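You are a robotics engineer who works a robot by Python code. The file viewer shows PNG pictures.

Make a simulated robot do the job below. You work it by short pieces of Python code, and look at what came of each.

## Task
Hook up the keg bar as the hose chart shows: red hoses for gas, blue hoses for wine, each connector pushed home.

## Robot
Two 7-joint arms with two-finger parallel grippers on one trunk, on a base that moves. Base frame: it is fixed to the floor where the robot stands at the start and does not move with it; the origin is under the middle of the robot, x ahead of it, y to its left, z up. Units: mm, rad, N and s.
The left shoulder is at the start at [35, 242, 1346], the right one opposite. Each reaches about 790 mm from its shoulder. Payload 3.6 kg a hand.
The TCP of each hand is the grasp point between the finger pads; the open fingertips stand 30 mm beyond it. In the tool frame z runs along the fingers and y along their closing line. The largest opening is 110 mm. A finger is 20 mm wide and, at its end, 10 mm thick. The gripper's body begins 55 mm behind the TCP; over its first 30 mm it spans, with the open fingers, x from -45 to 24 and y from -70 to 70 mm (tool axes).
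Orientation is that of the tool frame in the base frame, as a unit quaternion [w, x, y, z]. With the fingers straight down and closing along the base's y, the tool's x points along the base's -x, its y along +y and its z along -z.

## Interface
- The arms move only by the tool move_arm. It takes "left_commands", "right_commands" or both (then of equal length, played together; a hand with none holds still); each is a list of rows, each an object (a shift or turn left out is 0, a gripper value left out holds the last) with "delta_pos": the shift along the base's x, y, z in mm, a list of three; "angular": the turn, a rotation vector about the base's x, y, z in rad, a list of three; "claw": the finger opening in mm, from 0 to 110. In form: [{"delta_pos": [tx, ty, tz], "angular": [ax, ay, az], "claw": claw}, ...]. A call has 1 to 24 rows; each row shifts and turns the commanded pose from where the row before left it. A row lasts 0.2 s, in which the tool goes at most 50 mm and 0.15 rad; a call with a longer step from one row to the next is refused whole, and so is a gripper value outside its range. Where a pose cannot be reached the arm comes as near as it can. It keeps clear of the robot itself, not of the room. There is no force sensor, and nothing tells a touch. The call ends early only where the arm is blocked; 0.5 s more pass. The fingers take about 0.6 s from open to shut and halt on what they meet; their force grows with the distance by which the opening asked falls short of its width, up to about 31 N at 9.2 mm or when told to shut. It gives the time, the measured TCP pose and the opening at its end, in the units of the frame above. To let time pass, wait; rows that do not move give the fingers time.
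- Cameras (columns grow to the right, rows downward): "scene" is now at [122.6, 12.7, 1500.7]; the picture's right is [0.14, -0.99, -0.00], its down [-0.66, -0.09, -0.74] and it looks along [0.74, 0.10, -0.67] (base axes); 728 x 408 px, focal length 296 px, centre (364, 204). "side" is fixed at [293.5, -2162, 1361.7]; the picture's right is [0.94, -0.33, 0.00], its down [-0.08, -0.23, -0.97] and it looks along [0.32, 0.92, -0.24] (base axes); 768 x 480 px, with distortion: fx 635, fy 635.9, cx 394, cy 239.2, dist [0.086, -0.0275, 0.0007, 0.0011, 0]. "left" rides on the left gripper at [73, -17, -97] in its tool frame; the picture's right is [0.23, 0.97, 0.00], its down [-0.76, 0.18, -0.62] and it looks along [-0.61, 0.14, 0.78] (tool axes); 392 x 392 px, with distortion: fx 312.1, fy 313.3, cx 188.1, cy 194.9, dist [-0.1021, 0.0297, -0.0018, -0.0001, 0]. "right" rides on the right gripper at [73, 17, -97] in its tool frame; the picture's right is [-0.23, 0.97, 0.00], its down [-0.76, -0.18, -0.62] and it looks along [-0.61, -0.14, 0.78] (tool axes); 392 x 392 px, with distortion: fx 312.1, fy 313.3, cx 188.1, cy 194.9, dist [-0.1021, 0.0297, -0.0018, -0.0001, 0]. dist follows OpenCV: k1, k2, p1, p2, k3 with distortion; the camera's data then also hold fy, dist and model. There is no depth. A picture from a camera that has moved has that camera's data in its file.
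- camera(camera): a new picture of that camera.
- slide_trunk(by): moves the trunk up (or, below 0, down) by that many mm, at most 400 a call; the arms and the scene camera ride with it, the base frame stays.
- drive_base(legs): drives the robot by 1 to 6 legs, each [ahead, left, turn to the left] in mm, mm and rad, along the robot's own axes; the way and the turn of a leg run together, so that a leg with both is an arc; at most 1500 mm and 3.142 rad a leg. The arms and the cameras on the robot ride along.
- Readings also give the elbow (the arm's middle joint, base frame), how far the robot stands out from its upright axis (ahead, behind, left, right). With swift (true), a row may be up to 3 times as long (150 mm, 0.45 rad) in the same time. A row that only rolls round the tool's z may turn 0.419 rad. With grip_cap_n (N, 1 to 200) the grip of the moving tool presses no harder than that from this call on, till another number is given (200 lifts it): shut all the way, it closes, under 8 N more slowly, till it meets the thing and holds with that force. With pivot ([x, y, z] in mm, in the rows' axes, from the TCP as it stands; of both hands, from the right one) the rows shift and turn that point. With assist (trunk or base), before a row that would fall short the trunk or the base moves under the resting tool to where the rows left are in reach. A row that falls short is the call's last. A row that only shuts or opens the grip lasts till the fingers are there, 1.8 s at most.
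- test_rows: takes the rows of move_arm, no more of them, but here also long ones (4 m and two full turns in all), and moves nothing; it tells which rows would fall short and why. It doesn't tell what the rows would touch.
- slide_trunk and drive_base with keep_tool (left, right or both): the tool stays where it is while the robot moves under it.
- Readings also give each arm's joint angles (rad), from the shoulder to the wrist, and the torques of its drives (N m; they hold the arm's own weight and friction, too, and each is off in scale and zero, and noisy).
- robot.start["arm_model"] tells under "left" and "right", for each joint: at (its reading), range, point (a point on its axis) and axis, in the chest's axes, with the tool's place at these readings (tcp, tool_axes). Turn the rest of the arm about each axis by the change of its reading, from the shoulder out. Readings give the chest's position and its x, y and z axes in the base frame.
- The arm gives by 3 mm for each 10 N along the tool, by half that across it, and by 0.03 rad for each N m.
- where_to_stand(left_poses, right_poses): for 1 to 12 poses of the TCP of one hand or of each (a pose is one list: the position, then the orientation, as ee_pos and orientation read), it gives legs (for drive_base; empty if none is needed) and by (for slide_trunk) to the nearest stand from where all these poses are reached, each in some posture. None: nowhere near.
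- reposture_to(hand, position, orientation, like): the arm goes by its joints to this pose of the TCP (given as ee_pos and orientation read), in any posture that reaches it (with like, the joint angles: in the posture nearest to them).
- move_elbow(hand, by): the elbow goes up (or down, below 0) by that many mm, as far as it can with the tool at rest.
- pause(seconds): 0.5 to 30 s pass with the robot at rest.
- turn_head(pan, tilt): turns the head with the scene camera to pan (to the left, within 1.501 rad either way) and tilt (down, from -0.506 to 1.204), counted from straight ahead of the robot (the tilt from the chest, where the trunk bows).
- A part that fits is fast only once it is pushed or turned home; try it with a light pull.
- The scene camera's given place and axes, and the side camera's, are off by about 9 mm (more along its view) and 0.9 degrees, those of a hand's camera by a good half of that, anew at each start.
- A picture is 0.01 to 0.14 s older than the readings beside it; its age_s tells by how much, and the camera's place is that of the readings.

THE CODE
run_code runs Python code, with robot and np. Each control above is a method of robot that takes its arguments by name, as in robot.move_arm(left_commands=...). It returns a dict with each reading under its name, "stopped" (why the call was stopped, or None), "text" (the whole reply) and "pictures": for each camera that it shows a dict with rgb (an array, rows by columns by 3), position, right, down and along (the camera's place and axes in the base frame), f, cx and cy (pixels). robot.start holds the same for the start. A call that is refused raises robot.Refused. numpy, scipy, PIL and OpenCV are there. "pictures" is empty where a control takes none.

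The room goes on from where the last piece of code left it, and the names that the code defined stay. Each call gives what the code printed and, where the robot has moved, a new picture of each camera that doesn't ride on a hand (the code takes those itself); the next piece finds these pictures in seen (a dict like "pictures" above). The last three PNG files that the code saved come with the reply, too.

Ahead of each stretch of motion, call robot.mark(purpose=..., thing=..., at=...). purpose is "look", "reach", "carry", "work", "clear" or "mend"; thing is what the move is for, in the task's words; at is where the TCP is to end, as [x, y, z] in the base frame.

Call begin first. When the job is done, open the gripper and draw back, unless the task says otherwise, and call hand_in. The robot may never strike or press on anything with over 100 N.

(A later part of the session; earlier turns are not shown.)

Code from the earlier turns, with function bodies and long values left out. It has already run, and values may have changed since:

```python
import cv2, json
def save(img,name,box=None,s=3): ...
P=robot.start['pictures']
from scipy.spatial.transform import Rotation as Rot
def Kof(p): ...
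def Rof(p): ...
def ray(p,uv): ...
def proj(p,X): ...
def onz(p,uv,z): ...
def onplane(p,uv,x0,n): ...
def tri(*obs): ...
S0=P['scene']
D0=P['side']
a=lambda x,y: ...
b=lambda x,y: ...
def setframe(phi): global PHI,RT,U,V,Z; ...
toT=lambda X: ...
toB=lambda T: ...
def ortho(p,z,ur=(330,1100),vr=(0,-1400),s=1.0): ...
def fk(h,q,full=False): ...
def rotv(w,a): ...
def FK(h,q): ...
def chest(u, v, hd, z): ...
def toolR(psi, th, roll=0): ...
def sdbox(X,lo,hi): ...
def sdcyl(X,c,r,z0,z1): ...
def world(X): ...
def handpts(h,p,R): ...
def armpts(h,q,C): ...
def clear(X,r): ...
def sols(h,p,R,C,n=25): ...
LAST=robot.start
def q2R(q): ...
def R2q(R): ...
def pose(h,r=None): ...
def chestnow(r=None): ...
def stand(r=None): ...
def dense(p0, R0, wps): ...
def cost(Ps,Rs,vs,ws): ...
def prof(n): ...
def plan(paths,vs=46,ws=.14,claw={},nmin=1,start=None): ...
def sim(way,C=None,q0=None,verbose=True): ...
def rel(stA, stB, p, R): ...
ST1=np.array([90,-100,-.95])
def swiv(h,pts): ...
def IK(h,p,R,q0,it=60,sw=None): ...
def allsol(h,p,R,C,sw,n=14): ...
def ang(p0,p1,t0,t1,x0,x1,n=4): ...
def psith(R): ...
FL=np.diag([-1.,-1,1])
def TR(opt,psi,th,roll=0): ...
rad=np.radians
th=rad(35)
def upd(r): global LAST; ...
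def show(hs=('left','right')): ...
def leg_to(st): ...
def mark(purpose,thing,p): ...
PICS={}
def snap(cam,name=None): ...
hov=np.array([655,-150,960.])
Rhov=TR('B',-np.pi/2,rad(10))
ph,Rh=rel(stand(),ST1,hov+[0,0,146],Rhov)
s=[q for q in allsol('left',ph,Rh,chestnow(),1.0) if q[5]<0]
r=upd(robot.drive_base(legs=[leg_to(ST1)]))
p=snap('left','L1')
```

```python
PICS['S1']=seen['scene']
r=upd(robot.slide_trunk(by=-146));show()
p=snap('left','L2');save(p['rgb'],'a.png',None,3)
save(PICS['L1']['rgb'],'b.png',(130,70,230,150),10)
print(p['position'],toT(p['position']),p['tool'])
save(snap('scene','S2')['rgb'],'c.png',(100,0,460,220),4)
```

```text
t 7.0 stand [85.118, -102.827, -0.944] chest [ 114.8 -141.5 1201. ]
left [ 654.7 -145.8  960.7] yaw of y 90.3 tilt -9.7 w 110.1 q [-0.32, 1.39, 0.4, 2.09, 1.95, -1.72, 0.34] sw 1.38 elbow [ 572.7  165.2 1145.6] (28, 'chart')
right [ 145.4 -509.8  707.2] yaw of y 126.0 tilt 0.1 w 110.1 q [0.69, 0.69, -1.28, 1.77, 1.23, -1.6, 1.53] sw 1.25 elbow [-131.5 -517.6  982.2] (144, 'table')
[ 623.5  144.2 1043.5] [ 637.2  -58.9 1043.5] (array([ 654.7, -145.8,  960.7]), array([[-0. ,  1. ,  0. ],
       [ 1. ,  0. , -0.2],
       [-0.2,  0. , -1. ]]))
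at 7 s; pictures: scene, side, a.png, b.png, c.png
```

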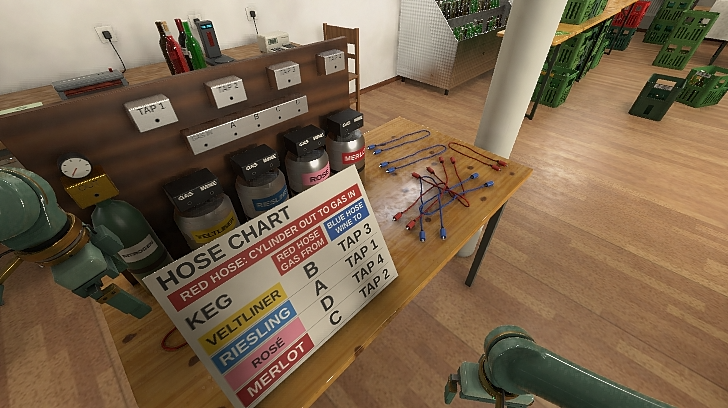

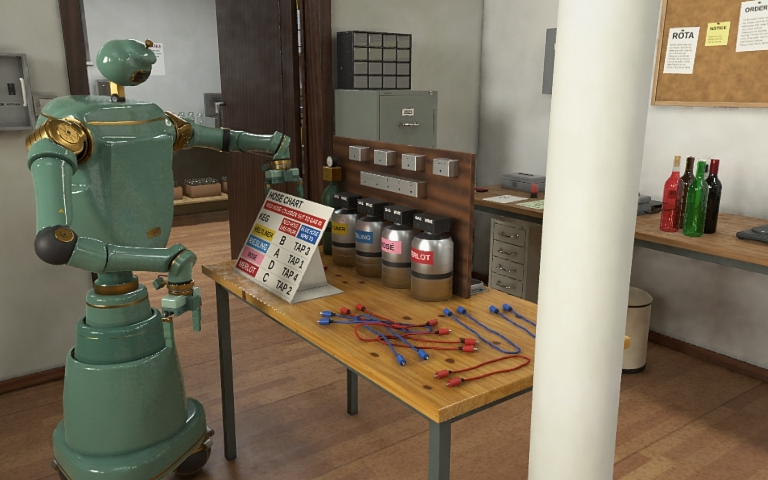

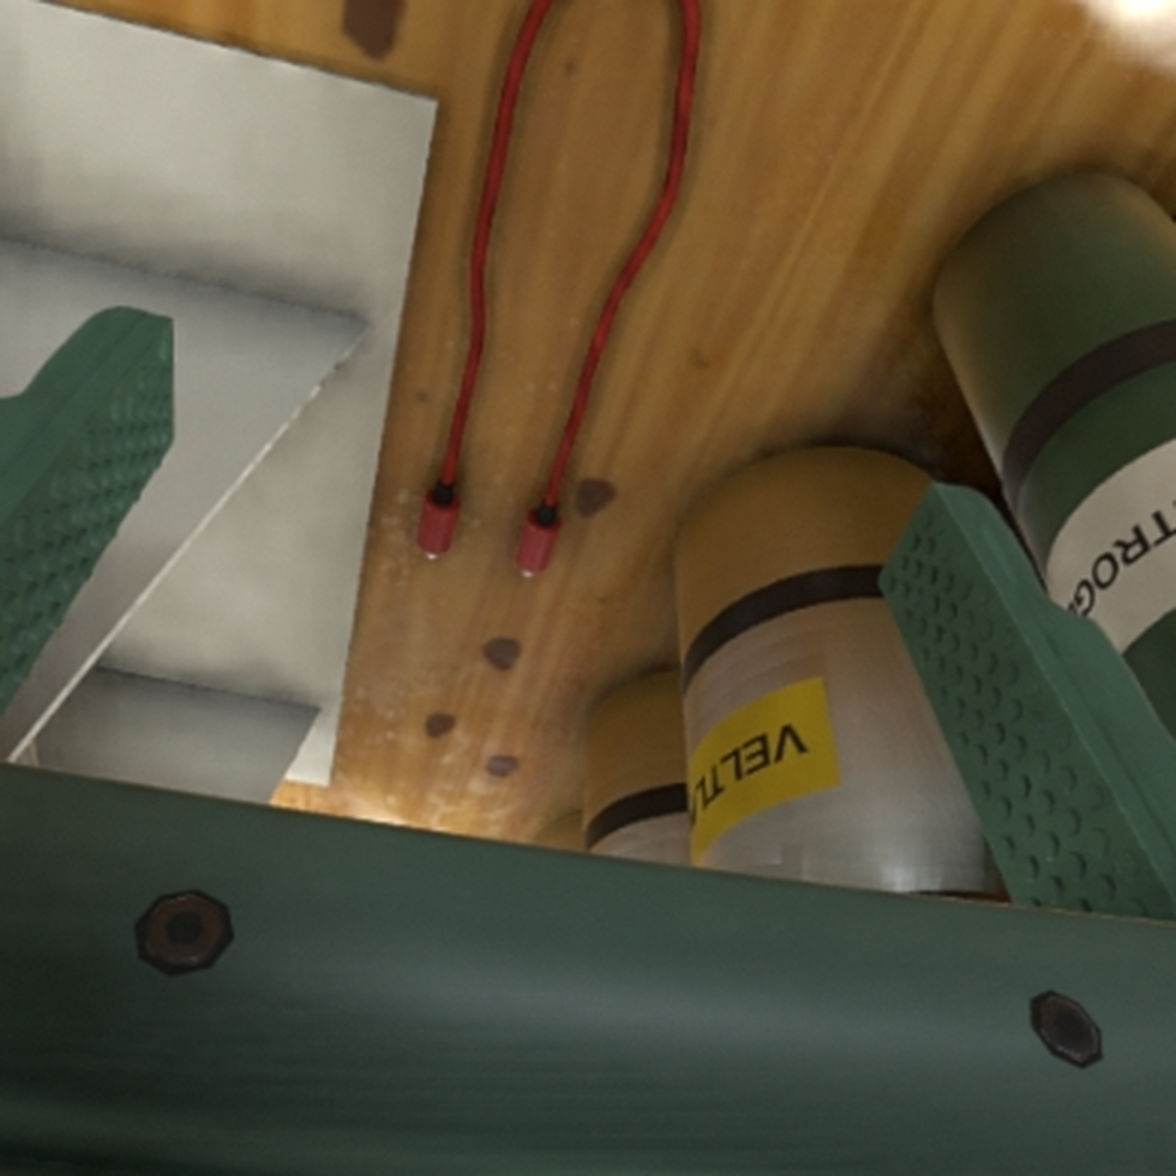

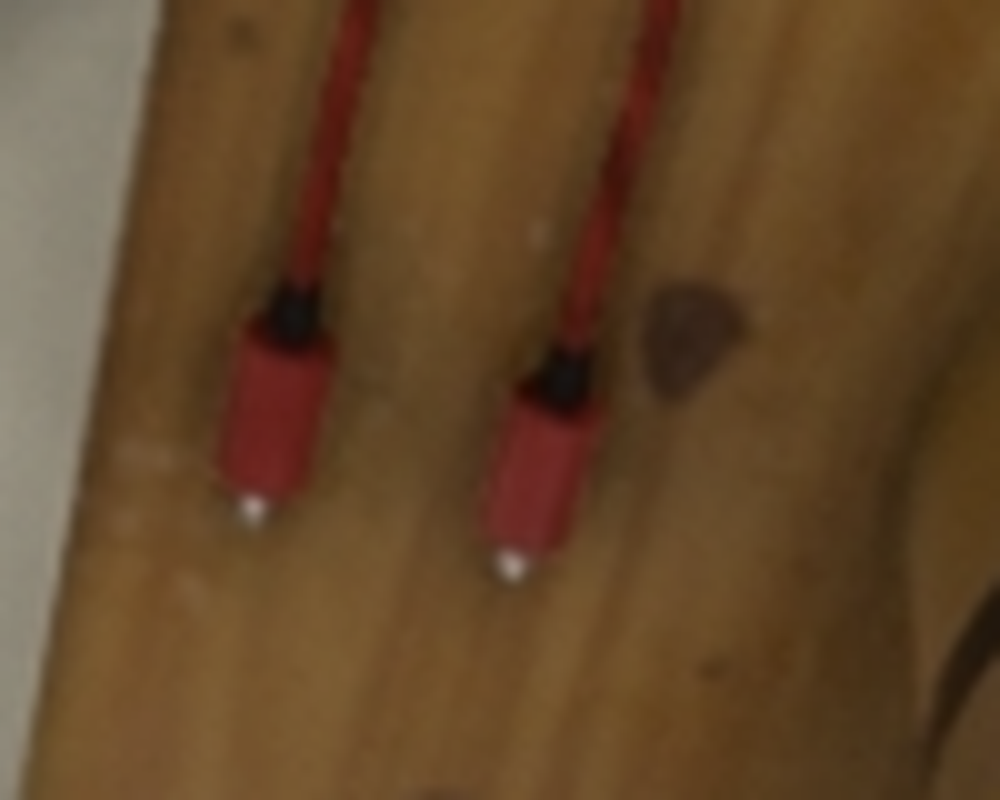

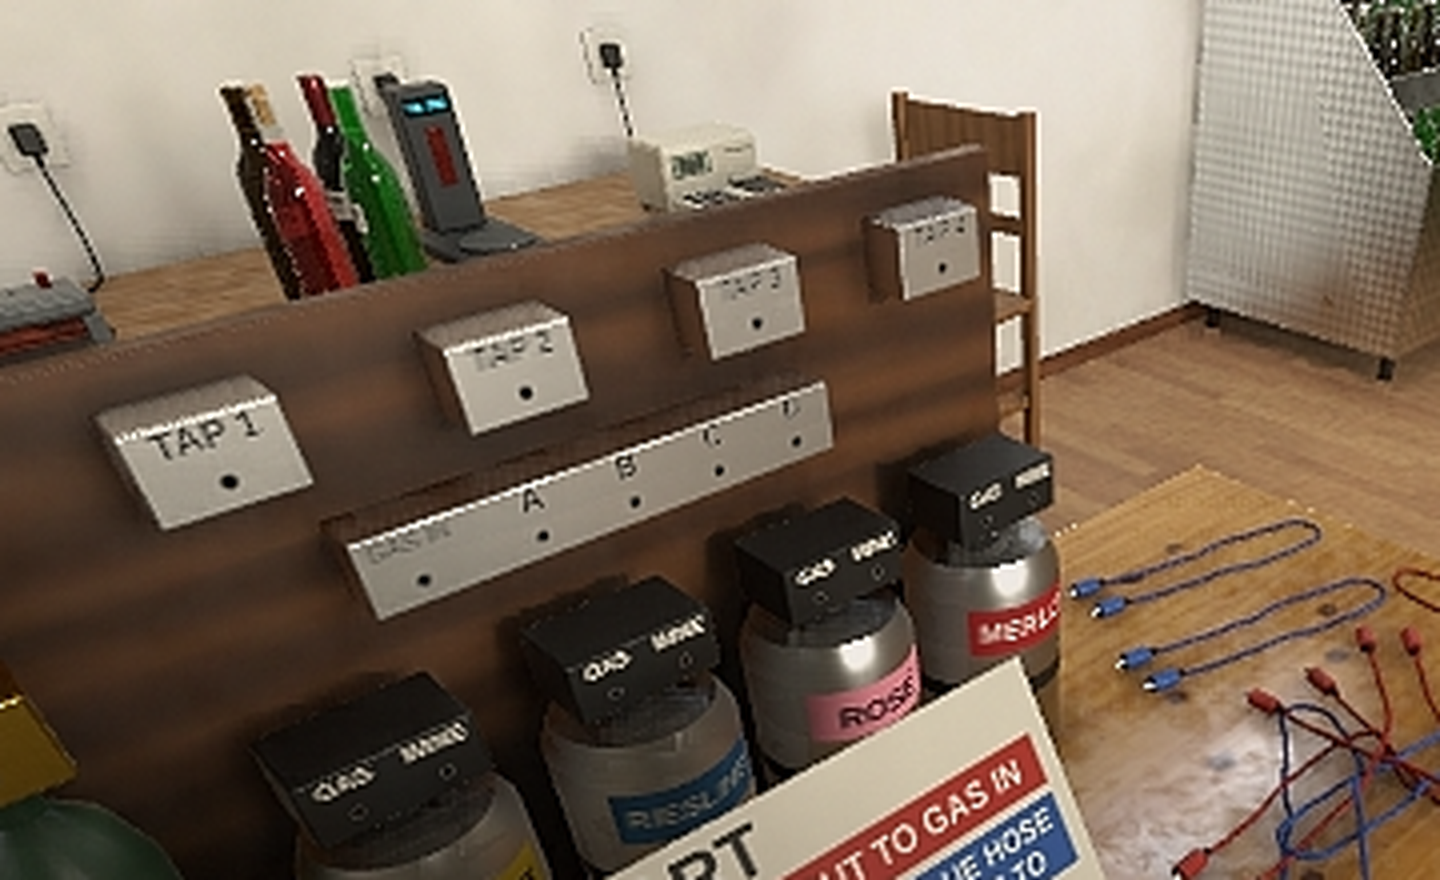

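```python
L1,L2=PICS['L1'],PICS['L2']
def px(x,y,s,box=(0,0)): return (box[0]+x/s-.5,box[1]+y/s-.5)
def camintool(p):
    t,R=p['tool'];return R.T@(toT(p['position'])-t),R.T@RT.T@Rof(p)
for p in (L1,L2): print(camintool(p)[0],np.round(camintool(p)[1],3).tolist())
t,R=L2['tool']
for X,o in [((10,-55,30),(172,319)),((-10,-55,30),(174,437)),((10,55,30),(934,482)),((-10,55,30),(879,580))]:
    print(proj(L2,toB(t+R@X)),np.array(px(*o,3)))
for n,u1,u2 in [('knot',(498,260),(594,496)),('knot2',(433,387),(501,653)),('knot3',(389,450),(440,724)),('knot4',(432,486),(502,766)),('spot',(385,184),(421,398)),
  ('pinN',(388,302),(432,555)),('pinF',(453,317),(528,573)),('reliefN',(398,254),(443,494)),('reliefF',(466,270),(546,515)),('gusset',(350,123),(368,323)),('foot',(307,505),(330,784)),('label',(640,334),(823,676))]:
    X,e=tri((L1,px(*u1,2.5)),(L2,px(*u2,3)));print(n,toT(X),e)
for uv in [(677,530),(750,465),(850,447),(935,290),(437,101)]: print(toT(onz(L2,px(*uv,3),735)))
print('gusset edge',[toT(onplane(L2,px(*uv,3),toB([0,-255,0]),V)) for uv in [(368,323),(200,530),(10,760)]])
save(L2['rgb'],'a.png',(120,140,220,220),10)
save(L2['rgb'],'b.png',(0,90,100,190),10);save(L2['rgb'],'c.png',(280,140,380,240),10)
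```

```text
[ 72.  -17.3 -97.3] [[0.227, -0.761, -0.607], [0.974, 0.177, 0.142], [-0.0, -0.623, 0.782]]
[ 71.8 -16.9 -96.3] [[0.228, -0.762, -0.606], [0.974, 0.18, 0.14], [0.002, -0.622, 0.783]]
[ 69.4 105. ] [ 56.8 105.8]
[ 69.1 145. ] [ 57.5 145.2]
[306.  155.6] [310.8 160.2]
[288.7 188.2] [292.5 192.8]
knot [ 701.9 -333.8  734.7] [0.8 0.8]
knot2 [ 680.9 -447.   742.4] [1. 1.]
knot3 [ 658.6 -522.7  742.7] [0.8 0.8]
knot4 [ 701.  -553.2  745.5] [1. 1.]
spot [ 620.6 -297.6  737.9] [0.5 0.5]
pinN [ 636.2 -374.2  750.4] [1. 1.]
pinF [ 681.4 -376.6  748.1] [0.9 0.9]
reliefN [ 636.5 -337.5  748.3] [0.6 0.6]
reliefF [ 681.7 -338.3  747.9] [0.7 0.7]
gusset [ 597.  -259.7  749.4] [1.7 1.7]
foot [ 598.2 -607.6  746.2] [1.3 1.3]
label [ 767.9 -282.1  857.5] [1.8 1.8]
[ 744.6 -343.5  735. ]
[ 762.5 -298.2  735. ]
[ 799.4 -277.6  735. ]
[ 797.2 -201.7  735. ]
[ 611.3 -181.4  735. ]
gusset edge [array([ 599.6, -255. ,  756.6]), array([ 574.1, -255. ,  868.1]), array([ 554.6, -255. ,  944.6])]
at 7 s; pictures: a.png, b.png, c.png
```

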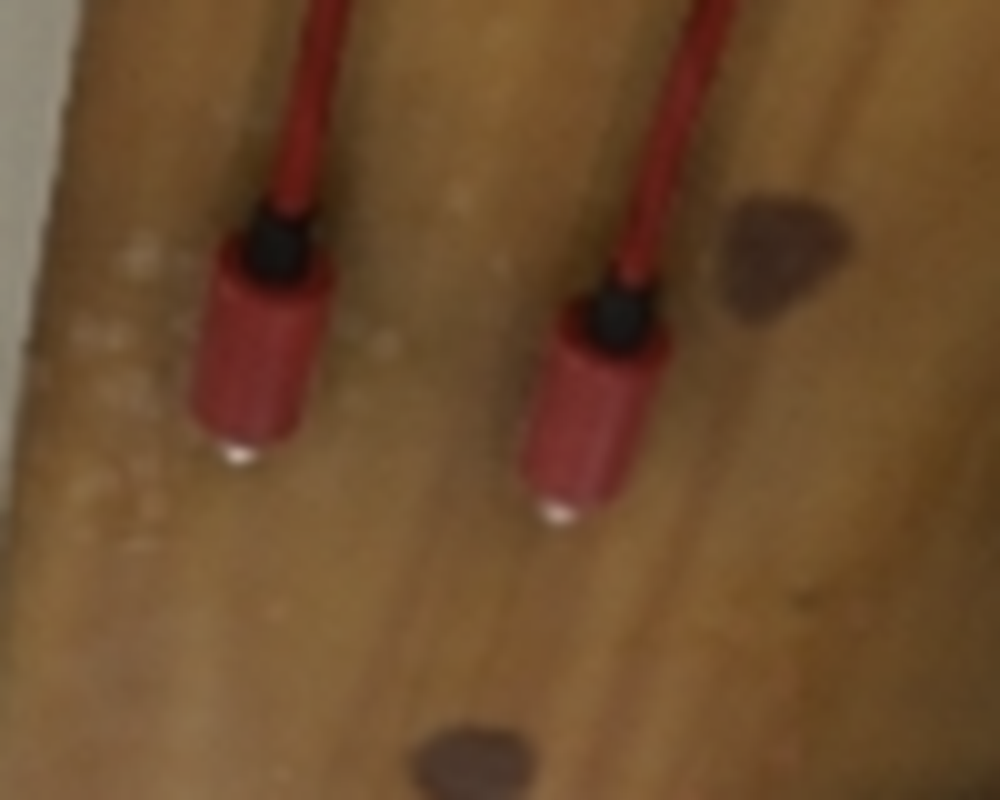

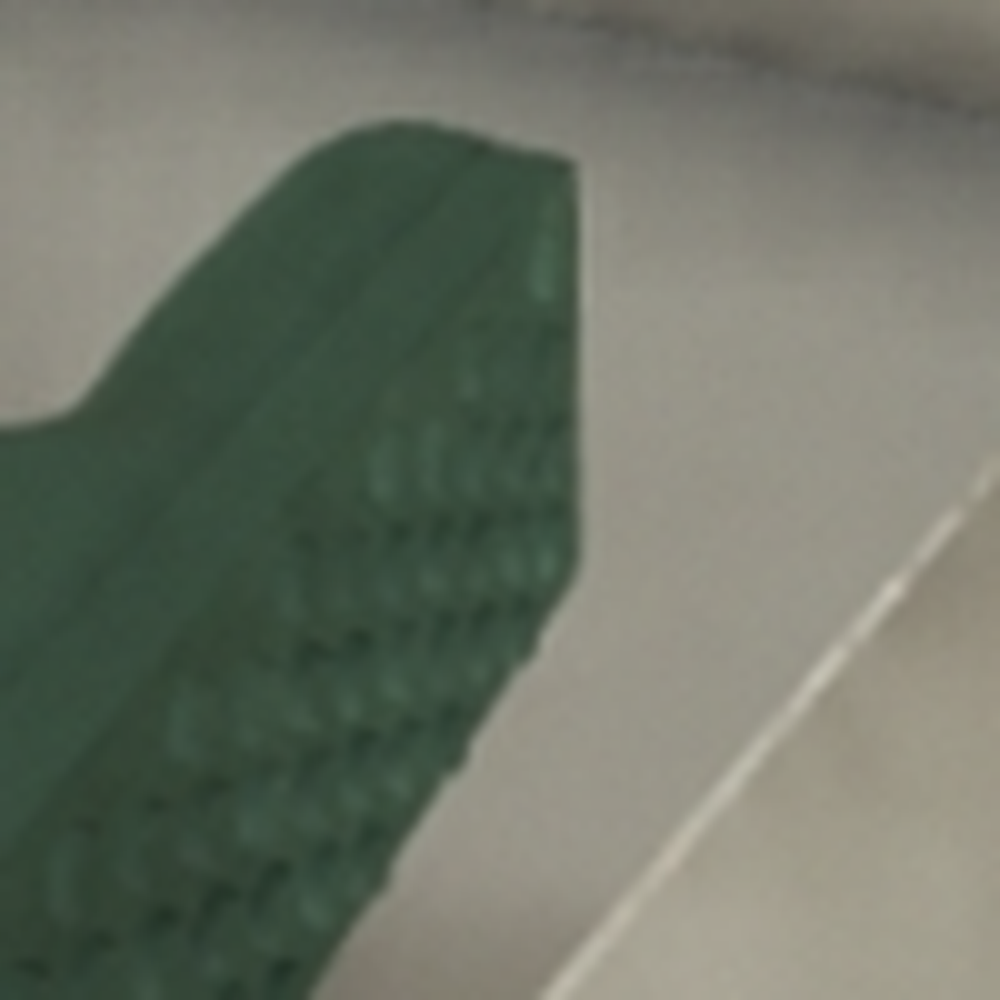

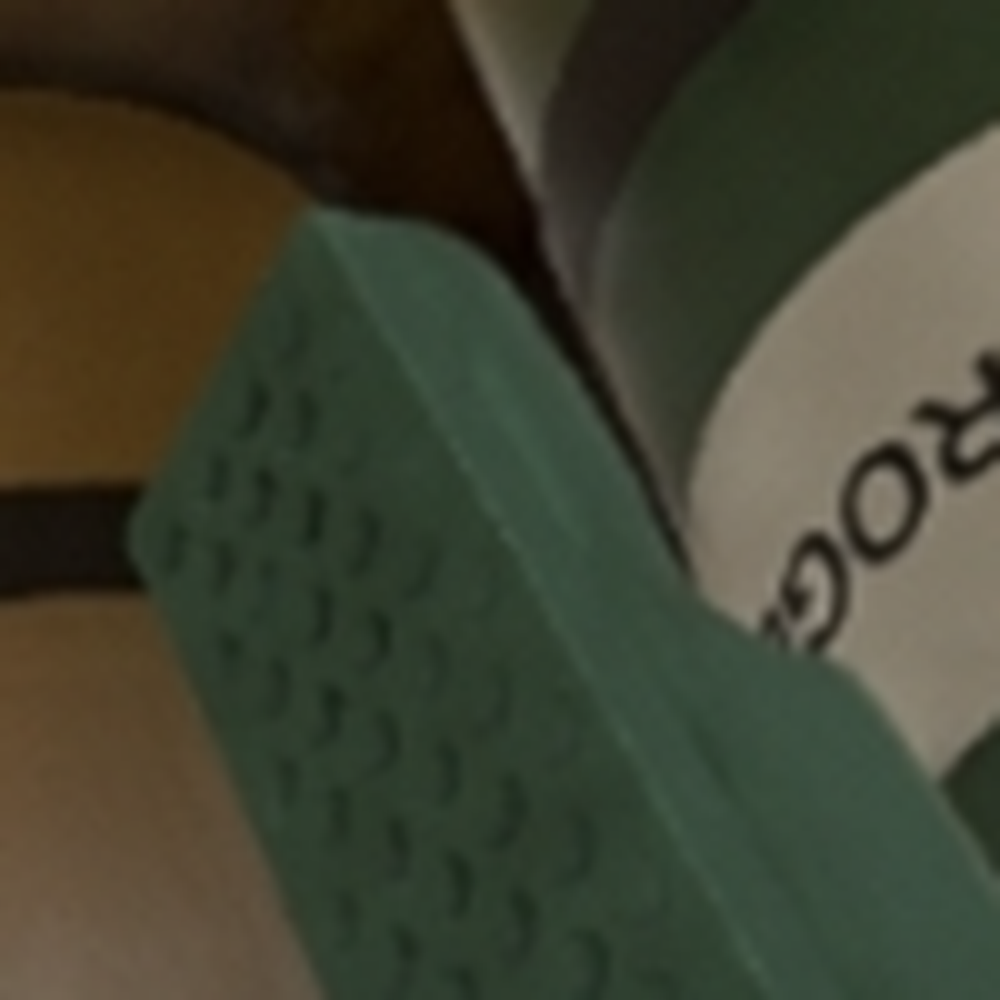

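```python
S2=PICS['S2'];S1=PICS['S1'];L0=P['left'];L0['cam']='left';S0['cam']='scene';S1['cam']='scene';D0['cam']='side';P['right']['cam']='right'
c=lambda x,y:px(x,y,4,(100,0))
def blob(p,uv,r=2,dark=True):
    g=np.asarray(p['rgb'],float).mean(2);x,y=int(round(uv[0])),int(round(uv[1]))
    w=g[y-r:y+r+1,x-r:x+r+1];bg=np.median(g[y-r-1:y+r+2,x-r-1:x+r+2]);w=np.clip((bg*.9-w) if dark else (w-bg),0,None)
    if w.sum()<=0: return uv
    yy,xx=np.mgrid[y-r:y+r+1,x-r:x+r+1];return ((w*xx).sum()/w.sum(),(w*yy).sum()/w.sum())
OBS={}
def ob(n,p,uv): OBS.setdefault(n,[]).append((p,np.array(uv,float)))
for n,u,v,w in [('T1',(373,161),(612,148),(229,481)),('T2',(571,145),(719,162),(526,393)),('T3',(763,129),(834,181),(757,323)),('T4',(948,113),(962,203),(942,267)),
 ('IN',(442,251),(665,246),(424,581)),('A',(529,244),(709,257),(543,536)),('B',(603,237),(752,266),(635,502)),('C',(675,229),(797,276),(719,470)),('D',(746,222),(843,286),(796,441))]:
    ob(n,S0,blob(S0,a(*u)));ob(n,D0,blob(D0,b(*v)));ob(n,S2,blob(S2,c(*w)))
ob('CYL',S0,blob(S0,a(175,301)));ob('CYL',L1,px(965,475,2.5))
for n,w in [('G1',(359,812)),('W1',(448,772)),('G2',(616,693)),('W2',(686,660)),('G3',(821,597)),('W3',(878,572)),('G4',(988,524))]: ob(n,S2,c(*w))
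ob('G1',L1,px(649,519,2.5));ob('W1',L1,px(608,581,2.5));ob('G4',D0,b(872,420));ob('G4',S0,a(888,334))
ob('chartTL',S0,a(245,546));ob('chartTL',D0,b(283,277));ob('chartTL',L1,px(188,223,2.5));ob('chartTL',S2,(143.5,277))
ob('chartTR',S0,a(885,474));ob('chartTR',D0,b(537,353));ob('chartTR',S2,c(1017,657))
ob('chartBL',S0,a(275,990));ob('chartBL',D0,b(132,598))
ob('footL',S0,a(216,757));ob('footL',L2,px(437,101,3));ob('footL',L0,px(59,582,2.5))
ob('foot',D0,b(575,688))
for n,u1,u2 in [('knot',(498,260),(594,496)),('knot2',(433,387),(501,653)),('knot3',(389,450),(440,724)),('knot4',(432,486),(502,766)),('spot',(385,184),(421,398)),
  ('gusset',(350,123),(368,323)),('foot',(307,505),(330,784)),('label',(640,334),(823,676))]:
    ob(n,L1,px(*u1,2.5));ob(n,L2,px(*u2,3))
ob('knot2',D0,b(552,623));ob('knot3',D0,b(579,650));ob('knot4',D0,b(647,650))
ob('knotL',S0,a(194,789));ob('knotL',L0,px(80,545,2.5))
for n,u,v in [('kA',(1396,814),(907,1069)),('kB',(1392,660),(1000,962)),('kC',(1073,772),(698,938))]: ob(n,S0,a(*u));ob(n,D0,b(*v))
ob('pinN',L1,px(252,512,10,(130,70)));ob('pinN',L2,px(238,455,10,(120,140)));ob('pinF',L1,px(511,567,10,(130,70)));ob('pinF',L2,px(557,514,10,(120,140)))
CAL={k:np.zeros(6) for k in('scene','side','left','right')}
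def fix(p,cal=None):
    d=(cal or CAL)[p['cam']];R=Rof(p);q=dict(p);q['position']=np.array(p['position'])+R@d[:3];R=R@Rot.from_rotvec(d[3:]).as_matrix()
    q['right'],q['down'],q['along']=R.T;return q
from scipy.optimize import least_squares
NOM={'left':np.array([73,-17,-97.]),'right':np.array([73,17,-97.])}
def camR(h):
    z=-NOM[h]/np.linalg.norm(NOM[h]);x=np.cross(z,[0,0,-1.]);x/=np.linalg.norm(x);x*=np.sign(x[1]);return np.array([x,np.cross(z,x),z]).T
print(np.round(camR('left'),3).tolist())
def toolcam(h,cal=None):
    p=dict(P[h]);R=camR(h);p.update(position=NOM[h],right=R[:,0],down=R[:,1],along=R[:,2],cam=h);return fix(p,cal)
FOBS=[('left',110.1,1,-1,px(577,161,10,(0,90))),('left',110.1,-1,-1,px(581,570,10,(0,90))),('left',110.1,1,1,px(317,207,10,(280,140))),('left',110.1,-1,1,px(124,540,10,(280,140)))]
FG=np.array([10,0,30.])
def bundle(verbose=True):
    global CAL,FG,MAP
    names=[n for n in OBS if len(OBS[n])>1];cams=list(CAL)
    X0=np.array([tri(*[(fix(p),uv) for p,uv in OBS[n]])[0] for n in names])
    pics={}
    for i,n in enumerate(names):
        for p,uv in OBS[n]: pics.setdefault(id(p),(p,[],[]));pics[id(p)][1].append(i);pics[id(p)][2].append(uv)
    pics=list(pics.values());npic=len(pics)
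    def f(x):
        cal={k:x[6*i:6*i+6]*[1,1,1,.01,.01,.01] for i,k in enumerate(cams)};fg=x[24:27];dp=x[27:27+6*npic].reshape(-1,6);X=x[27+6*npic:].reshape(-1,3);res=[]
        for (p,idx,uvs),d in zip(pics,dp):
            q=fix(p,{p['cam']:cal[p['cam']]+d*[1,1,1,.01,.01,.01]});res.append(((np.atleast_2d(proj(q,X[idx]))-np.array(uvs))/.5).ravel())
        for h,w,sx,sy,uv in FOBS: res.append((proj(toolcam(h,cal),[sx*fg[0],sy*(w/2+fg[1]),fg[2]])-uv)/.4)
        for i,k in enumerate(cams): res.append(x[6*i:6*i+6]/(np.array([7,7,12,1.2,1.2,1.2])*(1 if i<2 else .6)))
        res.append((fg-[10,0,30])/[.7,2,.5]);res.append((dp/[.6,.6,.6,.15,.15,.15]).ravel())
        return np.concatenate(res)
    s=least_squares(f,np.r_[np.concatenate([CAL[k]/[1,1,1,.01,.01,.01] for k in cams]),FG,np.zeros(6*npic),X0.ravel()],loss='soft_l1',f_scale=2,max_nfev=25)
    x=s.x;CAL={k:x[6*i:6*i+6]*[1,1,1,.01,.01,.01] for i,k in enumerate(cams)};FG=x[24:27];MAP=dict(zip(names,x[27+6*npic:].reshape(-1,3)))
    if verbose:
        print('rms',np.sqrt(np.mean(s.fun**2)),'FG',FG)
        for k in CAL: print(k,CAL[k][:3],np.round(np.degrees(CAL[k][3:]),2).tolist())
        for n in names: print(n,toT(MAP[n]),[round(float(np.linalg.norm(proj(fix(p),MAP[n])-uv)),1) for p,uv in OBS[n]])
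bundle()
```

```text
[[0.227, -0.771, -0.596], [0.974, 0.179, 0.139], [0.0, -0.611, 0.791]]
rms 1.7191065092589366 FG [ 9.8  1.6 30. ]
scene [  6.1  -3.4 -21.3] [0.63, -0.37, -0.02]
side [-0.3  0.6 -6.8] [0.29, 0.39, -0.43]
left [-0.3  0.8  7.4] [0.23, 0.51, -0.12]
right [ 0. -0. -0.] [-0.0, 0.0, 0.0]
T1 [ 832.8 -327.  1119. ] [0.0, 0.1, 0.2]
T2 [ 831.3 -477.3 1119.1] [0.1, 0.1, 0.2]
T3 [ 829.5 -627.4 1119.4] [0.1, 0.1, 0.1]
T4 [ 827.8 -777.5 1119.5] [0.1, 0.2, 0.2]
IN [ 832.1 -392.2 1038.9] [0.1, 0.0, 0.2]
A [ 831.  -462.2 1039.2] [0.1, 0.2, 0.1]
B [ 830.8 -522.5 1039. ] [0.1, 0.1, 0.2]
C [ 830.5 -582.8 1039. ] [0.1, 0.1, 0.1]
D [ 829.5 -642.3 1039.4] [0.1, 0.2, 0.1]
CYL [ 800.  -179.5 1040.6] [0.1, 1.1]
G1 [ 768.5 -302.   964.5] [0.1, 0.8]
W1 [ 767.7 -349.7  964.9] [0.4, 0.8]
G4 [ 766.1 -753.9  962.2] [0.6, 0.0, 0.5]
chartTL [ 586.1 -179.4 1007.5] [0.3, 0.2, 1.3, 0.3]
chartTR [ 576.  -597.4 1007.7] [0.3, 0.2, 0.1]
chartBL [ 436.  -176.6  746.2] [0.1, 0.0]
footL [ 615.3 -178.5  750.4] [0.3, 0.8, 0.2]
foot [ 605.5 -600.2  746.5] [0.2, 0.8, 0.7]
knot [ 705.  -332.2  736. ] [0.5, 0.5]
knot2 [ 685.2 -442.2  744.1] [0.7, 0.6, 0.1]
knot3 [ 663.9 -516.2  744. ] [0.7, 0.6, 0.1]
knot4 [ 706.2 -549.4  744.3] [0.6, 0.5, 0.2]
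spot [ 625.1 -295.4  741.9] [0.6, 0.6]
gusset [ 602.4 -257.5  755.3] [1.5, 1.2]
label [ 770.7 -283.8  854.4] [1.4, 1.1]
knotL [ 590.1 -155.6  749.9] [0.1, 0.2]
kA [  478.  -1136.8   686.1] [12.3, 0.7]
kB [  536.7 -1151.8   743.3] [0.4, 0.3]
kC [ 518.3 -882.7  667.8] [2.8, 1.0]
pinN [ 640.9 -371.9  752.4] [0.7, 0.6]
pinF [ 684.7 -372.3  751.7] [0.6, 0.5]
at 7 s; pictures: none, as the robot has not moved
```

```python
L0['tool']=pose('left',robot.start);P['right']['tool']=pose('right',robot.start)
Rm=Rot.from_matrix([camintool(p)[1] for p in (L0,L1,L2)]).mean().as_matrix();print(np.round(Rm,4).tolist(),np.round(camintool(P['right'])[1],4).tolist())
def camR(h):
    z=np.array([-.6066,.1416,.7823])*[1,1 if h=='left' else -1,1];z/=np.linalg.norm(z);x=np.cross(z,[0,0,-1.]);x/=np.linalg.norm(x);x*=np.sign(x[1]);return np.array([x,np.cross(z,x),z]).T
for n in('kA','kC','gusset','label','knot'): OBS.pop(n)
ob('kC',S0,a(1073,772));ob('kA',S0,a(1396,814));ob('kA',D0,b(697,938)) 
OBS.pop('kC')
# sub-pixel table matches between the two hand views
def planematch(pa,pb,uv,z=744,r=14,sr=8):
    X=toT(onz(fix(pa),uv,z));s=1.5
    ur=(X[0]-40,X[0]+40);vr=(X[1]+40,X[1]-40)
    def o(p):
        us=X[0]+np.arange(-45,46)/s;vs=X[1]+np.arange(-45,46)/s;UU,VV=np.meshgrid(us,vs,indexing='ij')
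        m=proj(fix(p),toB(np.stack([UU,VV,np.full_like(UU,z)],-1).reshape(-1,3))).reshape(91,91,2).astype(np.float32)
        return cv2.remap(np.asarray(p['rgb'],np.float32).mean(2),m[...,0],m[...,1],cv2.INTER_CUBIC)
    A,B=o(pa),o(pb);k=int(r*s);T=A[45-k:46+k,45-k:46+k];M=cv2.matchTemplate(B,T,cv2.TM_CCOEFF_NORMED);i,j=np.unravel_index(M.argmax(),M.shape)
    if min(i,j)==0 or i==M.shape[0]-1 or j==M.shape[1]-1: return None,0
    pk=lambda l,m,r_:.5*(l-r_)/(l-2*m+r_)
    di=i+pk(M[i-1,j],M[i,j],M[i+1,j])-(45-k);dj=j+pk(M[i,j-1],M[i,j],M[i,j+1])-(45-k)
    return proj(fix(pb),toB([X[0]+di/s,X[1]+dj/s,z])),M.max()
for n,uv in [('knot',px(498,260,2.5)),('knot2',px(433,387,2.5)),('knot3',px(389,450,2.5)),('knot4',px(432,486,2.5)),('spot',px(385,184,2.5)),('spot2',px(565,156,2.5))]:
    m,sc=planematch(L1,L2,uv,r=13 if 'knot' in n else 7);print(n,m,sc)
    if sc>.7: OBS[n]=[(L1,np.array(uv)),(L2,m)]+[o for o in OBS.get(n,[]) if o[0] is D0]
bundle()
```

```text
[[0.2279, -0.7616, -0.6067], [0.9737, 0.1786, 0.1415], [0.0005, -0.6229, 0.7823]] [[-0.2276, -0.7619, -0.6064], [0.9738, -0.1772, -0.1429], [0.0014, -0.623, 0.7822]]
knot [197.7 165.3] 0.9759577
knot2 [166.2 217. ] 0.98376673
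knot3 [146.  240.9] 0.97617084
knot4 [167.2 254.5] 0.95465547
spot [139.8 131.8] 0.95725
spot2 [232.3 119.3] 0.95634645
rms 0.3259824036623295 FG [ 9.7  0.6 30. ]
scene [  6.1  -0.2 -18.9] [0.65, -0.33, 0.01]
side [ 0.9  0.5 -5.5] [0.19, 0.34, -0.4]
left [-0.2 -1.5  9.5] [0.27, 0.45, -0.2]
right [-0. -0. -0.] [0.0, 0.0, -0.0]
T1 [ 832.1 -327.3 1115.3] [0.0, 0.1, 0.1]
T2 [ 830.5 -477.6 1115.5] [0.1, 0.1, 0.1]
T3 [ 828.6 -627.7 1115.8] [0.1, 0.1, 0.1]
T4 [ 827.  -777.8 1115.9] [0.1, 0.1, 0.1]
IN [ 831.2 -392.5 1035.4] [0.1, 0.1, 0.1]
A [ 830.2 -462.5 1035.6] [0.1, 0.2, 0.1]
B [ 829.9 -522.7 1035.5] [0.1, 0.1, 0.1]
C [ 829.7 -583.  1035.4] [0.0, 0.1, 0.1]
D [ 828.6 -642.6 1035.9] [0.0, 0.1, 0.1]
CYL [ 800.4 -180.1 1036.4] [0.2, 0.9]
G1 [ 768.1 -302.4  960.7] [0.1, 0.7]
W1 [ 767.3 -350.1  961.1] [0.4, 0.8]
G4 [ 765.3 -754.1  958.8] [0.6, 0.1, 0.5]
chartTL [ 585.4 -179.7 1004.1] [0.3, 0.2, 0.9, 0.3]
chartTR [ 575.3 -597.4 1004.2] [0.4, 0.4, 0.1]
chartBL [ 435.5 -176.5  742.9] [0.0, 0.1]
footL [ 614.8 -178.5  747.2] [0.3, 0.8, 0.4]
foot [ 604.8 -600.2  743.4] [0.2, 0.8, 0.8]
knot2 [ 684.3 -442.3  740.6] [0.7, 0.7, 0.2]
knot3 [ 663.1 -516.3  740.8] [0.6, 0.6, 0.1]
knot4 [ 705.8 -549.   740.7] [0.8, 0.8, 0.1]
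spot [ 624.2 -296.1  737.3] [0.6, 0.7]
knotL [ 589.6 -155.8  746.8] [0.0, 0.2]
kB [  536.1 -1151.6   740.4] [0.1, 0.2]
pinN [ 640.2 -371.6  749.7] [0.7, 0.7]
pinF [ 683.9 -371.6  749.1] [0.6, 0.7]
kA [  415.7 -1019.4   739.6] [0.1, 0.1]
knot [ 703.9 -329.7  736.5] [0.6, 0.7]
spot2 [ 724.5 -254.1  732.6] [0.7, 0.8]
at 7 s; pictures: none, as the robot has not moved
```

```python
oldRT=RT.copy();setframe(rad(17.65))
for p in (L0,L1,L2,P['right']): t,R=p['tool'];p['tool']=(toT(oldRT@t),RT.T@oldRT@R)
for n in MAP: print(n,toT(MAP[n]),end='; ')
print()
f2=fix(L2);f1=fix(L1)
print('keg base',[toT(onz(f2,px(*uv,3),740)) for uv in [(677,530),(750,465),(850,447),(935,290)]])
print('gusset base',[toT(onz(f2,px(*uv,3),744)) for uv in [(368,323),(200,283),(10,240)]],[toT(onz(f1,px(*uv,2.5),744)) for uv in [(350,123),(130,70),(305,435)]])
for uv in [(677,560),(690,800)]:
    o,v=ray(f2,px(*uv,3));o=toT(o);v=toT(v);print('keg tangent',[o+v*(y-o[1])/v[1] for y in (-330,)])
gv=toT(onz(f2,px(368,323,3),744))[1]
print('gusset edge',[toT(onplane(f2,px(*uv,3),toB([0,gv,0]),V)) for uv in [(368,323),(200,530),(10,760)]])
for n,uvs in [('near',[(272,262),(243,420)]),('far',[(614,333),(566,485)])]: print(n,[toT(onz(f2,px(*uv,10,(120,140)),748)) for uv in uvs])
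KV=[-318,-468,-618,-768];TV=KV;ZT=740
def world(X):
    o={}
    o['table']=sdbox(X,(372,-1310,690),(995,-45,ZT))
    e=np.array([148,0,264.]);L=np.linalg.norm(e);e/=L;n=np.array([e[2],0,-e[0]]);Y=X-np.array([436,0,741])
    o['chart']=sdbox(np.stack([Y@e,Y[:,1],Y@n],-1),(0,-593,-1),(L,-171,4))
    n2=np.array([205,0,50.]);n2/=np.linalg.norm(n2)
    o['gusset']=np.max([(X-np.array([608,0,744]))@n2,-(Y@n),np.minimum(np.abs(X[:,1]+256),np.abs(X[:,1]+508))-3],0)
    o['keg']=np.min([np.minimum(sdcyl(X,(812,v),62,740,935),sdbox(X,(771,v-47,938),(850,v+47,990))) for v in KV],0)
    o['board']=sdbox(X,(872,-860,740),(895,-118,1172))
    o['taps']=np.min([sdbox(X,(835,v-40,1093),(875,v+40,1152)) for v in TV]+[sdbox(X,(835,-665,1013),(875,-350,1070))],0)
    o['cyl']=np.minimum(sdcyl(X,(835,-171),38,740,1015),sdbox(X,(802,-203,1015),(865,-139,1122)))
    o['pillar']=sdcyl(X,(555,-1475),90,0,3000)
    return o
def handpts(h,p,R):
    s=-17 if h=='left' else 17
    L=[(x,y,z,10) for x in(-14,14) for y in(-60,-30,0,30,60) for z in(-65,-85)]+[(-35,y,z,10) for y in(-25,25) for z in(-65,-85)]+[(73,s,-100,20),(50,s,-118,10),(0,0,-110,38),(0,0,-140,38),(0,0,-170,40),(0,0,-200,48)]
    L=np.array(L,float);return p+L[:,:3]@R.T,L[:,3]
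show(['left'])
th=rad(30)
cmd,way=plan({'left':[([682,-190,945],TR('B',-np.pi/2,rad(18))),([680,-260,900],TR('B',-np.pi/2,rad(27))),([665,-325,830],TR('B',-np.pi/2,th))]},vs=35,claw={'left':34})
sim(way);print(robot.test_rows(**cmd)['text'])
for p,R in way['left']: print(p,clear(*handpts('left',p,R)))
```

```text
T1 [ 835.7 -317.9 1115.3]; T2 [ 835.9 -468.1 1115.5]; T3 [ 835.7 -618.2 1115.8]; T4 [ 835.7 -768.4 1115.9]; IN [ 835.6 -383.  1035.4]; A [ 835.4 -453.  1035.6]; B [ 835.8 -513.3 1035.5]; C [ 836.2 -573.6 1035.4]; D [ 835.8 -633.1 1035.9]; CYL [ 802.4 -171.  1036.4]; G1 [ 771.5 -293.7  960.7]; W1 [ 771.2 -341.3  961.1]; G4 [ 773.8 -745.4  958.8]; chartTL [ 587.4 -173.  1004.1]; chartTR [ 582.1 -590.8 1004.2]; chartBL [ 437.5 -171.6  742.9]; footL [ 616.8 -171.5  747.2]; foot [ 611.6 -593.3  743.4]; knot2 [ 689.2 -434.5  740.6]; knot3 [ 668.9 -508.7  740.8]; knot4 [ 712.  -541.   740.7]; spot [ 627.5 -289.   737.3]; knotL [ 591.4 -149.1  746.8]; kB [  549.1 -1145.4   740.4]; pinN [ 644.4 -364.3  749.7]; pinF [ 688.1 -363.8  749.1]; kA [  427.2 -1014.6   739.6]; knot [ 707.6 -321.7  736.5]; spot2 [ 727.3 -245.9  732.6]; 
keg base [array([ 747. , -325.8,  740. ]), array([ 763.4, -282.4,  740. ]), array([ 798.3, -262.1,  740. ]), array([ 795.1, -189.7,  740. ])]
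gusset base [array([ 604.9, -255.5,  744. ]), array([ 544.5, -254.6,  744. ]), array([ 477.7, -254. ,  744. ])] [array([ 601.7, -255.1,  744. ]), array([ 478.5, -254.9,  744. ]), array([ 600.9, -509.1,  744. ])]
keg tangent [array([ 747.8, -330. ,  754.1])]
keg tangent [array([ 747.6, -330. ,  870.5])]
gusset edge [array([ 604.9, -255.5,  744. ]), array([ 579.2, -255.5,  858. ]), array([ 559.8, -255.5,  935.5])]
near [array([ 644.1, -329.1,  748. ]), array([ 644.7, -358.1,  748. ])]
far [array([ 688.2, -328.9,  748. ]), array([ 688.5, -358. ,  748. ])]
t 7.0 stand [86.279, -101.855, -0.933] chest [ 116.4 -140.2 1201. ]
left [ 656.4 -138.3  960.7] yaw of y 91.0 tilt -9.7 w 110.1 q [-0.32, 1.39, 0.4, 2.09, 1.95, -1.72, 0.34] sw 1.38 elbow [ 570.8  171.7 1145.6] (28, 'chart')
left rows 8 bad [8] clear (16, 'keg', 7) maxdq 0.85 q [-1.13, 2.4, 0.31, 1.65, 2.84, -0.04, -1.0] elbow [ 625.4  -77.2 1242.6]
arm-arm 373
every row is in reach
[ 656.4 -138.3  960.7] (28, 'chart')
[ 665.  -155.8  955.4] (20, 'chart')
[ 679.5 -185.   946.5] (23, 'chart')
[ 681.3 -213.5  929.9] (24, 'chart')
[ 680.5 -241.9  911.6] (24, 'chart')
[ 678.1 -268.3  891.1] (29, 'keg')
[ 672.9 -291.   866.7] (19, 'keg')
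[ 667.6 -313.7  842.2] (16, 'keg')
[ 665. -325.  830.] (16, 'keg')
at 7 s; pictures: scene, side
```

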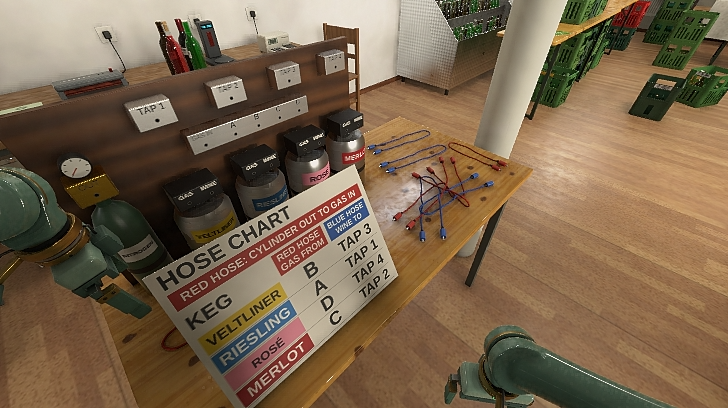

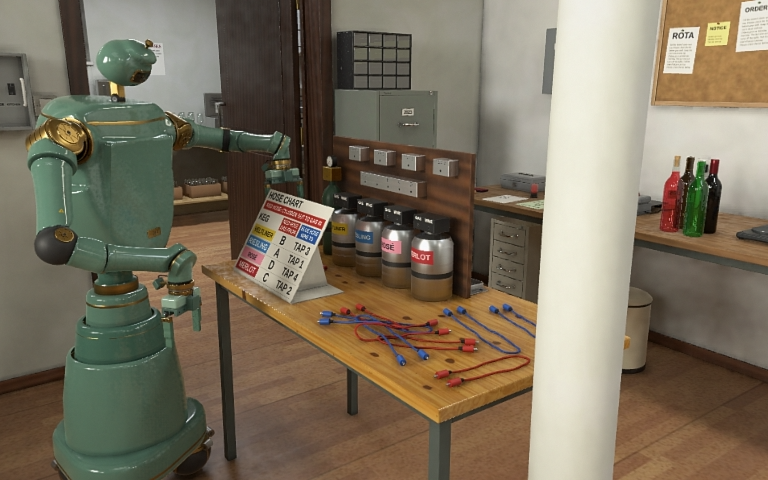

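```python
def sim(way,C=None,q0=None,verbose=True,sw=None):
    C=C or chestnow();c,Rc=C;res={};allp={}
    for h,w in way.items():
        q=np.array(q0[h] if q0 and h in q0 else LAST[h+'_joint angles']);worst=(999,'');bad=[];allp[h]=[];mx=0
        s0=(sw or {}).get(h,swiv(h,FK(h,q)[2]))
        for k,(p,R) in enumerate(w):
            qn,ok=IK(h,Rc.T@(p-c),Rc.T@R,q,25,s0)
            if not ok: qn,ok=IK(h,Rc.T@(p-c),Rc.T@R,q,40)
            mx=max(mx,np.abs(qn-q).max());q=qn
            if not ok: bad.append(k)
            X,r,pts=armpts(h,q,C);allp[h].append((X,r));cl=clear(X,r)
            if cl[0]<worst[0]: worst=(*cl,k)
        res[h]=q
        if verbose: print(h,'rows',len(w)-1,'bad',bad,'clear',worst,'maxdq',round(mx,2),'q',np.round(q,2).tolist(),'elbow',pts[3])
    if len(way)==1:
        o='left' if 'right' in way else 'right';X,r,_=armpts(o,np.array(q0[o] if q0 and o in q0 else LAST[o+'_joint angles']),C);allp[o]=[(X,r)]*len(w)
    m=min((np.linalg.norm(A[:,None]-B[None],axis=-1)-ra[:,None]-rb[None]).min() for (A,ra),(B,rb) in zip(allp['left'],allp['right']))
    if verbose: print('arm-arm',round(m))
    return res
def snap(cam,name=None):
    r=robot.camera(camera=cam);p=r['pictures'][cam]
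    if cam in('left','right'):
        rr=r if cam+'_ee_pos' in r else LAST
        p['tool']=pose(cam,rr);p['w']=rr[cam+'_gripper_width']
    p['cam']=cam
    if name: PICS[name]=p
    return p
th=rad(30)
cmd,way=plan({'left':[([682,-190,945],TR('B',-np.pi/2,rad(18))),([678,-260,900],TR('B',-np.pi/2,rad(27))),([660,-325,830],TR('B',-np.pi/2,th))]},vs=35,claw={'left':34})
sim(way)
mark('reach','red hose behind the chart, near connector',[660,-325,830])
r=upd(robot.move_arm(**cmd));show(['left'])
p=snap('left','L3');save(p['rgb'],'a.png',None,3)
save(p['rgb'],'b.png',(120,0,260,180),7)
```

```text
left rows 8 bad [] clear (14, 'gusset', 8) maxdq 0.34 q [0.78, 1.04, -0.98, 1.65, 1.47, -0.99, 0.11] elbow [ 600.1   44.2 1065.2]
arm-arm 373
t 9.6 stand [86.279, -101.855, -0.933] chest [ 116.7 -140.7 1200.5]
left [ 659.6 -326.9  829.2] yaw of y 90.0 tilt -30.1 w 33.4 q [0.43, 0.73, -0.32, 1.64, 1.37, -1.42, 0.03] sw 0.85 elbow [539.5  30.4 980.2] (-1, 'chart')
at 10 s; pictures: scene, side, a.png, b.png
```

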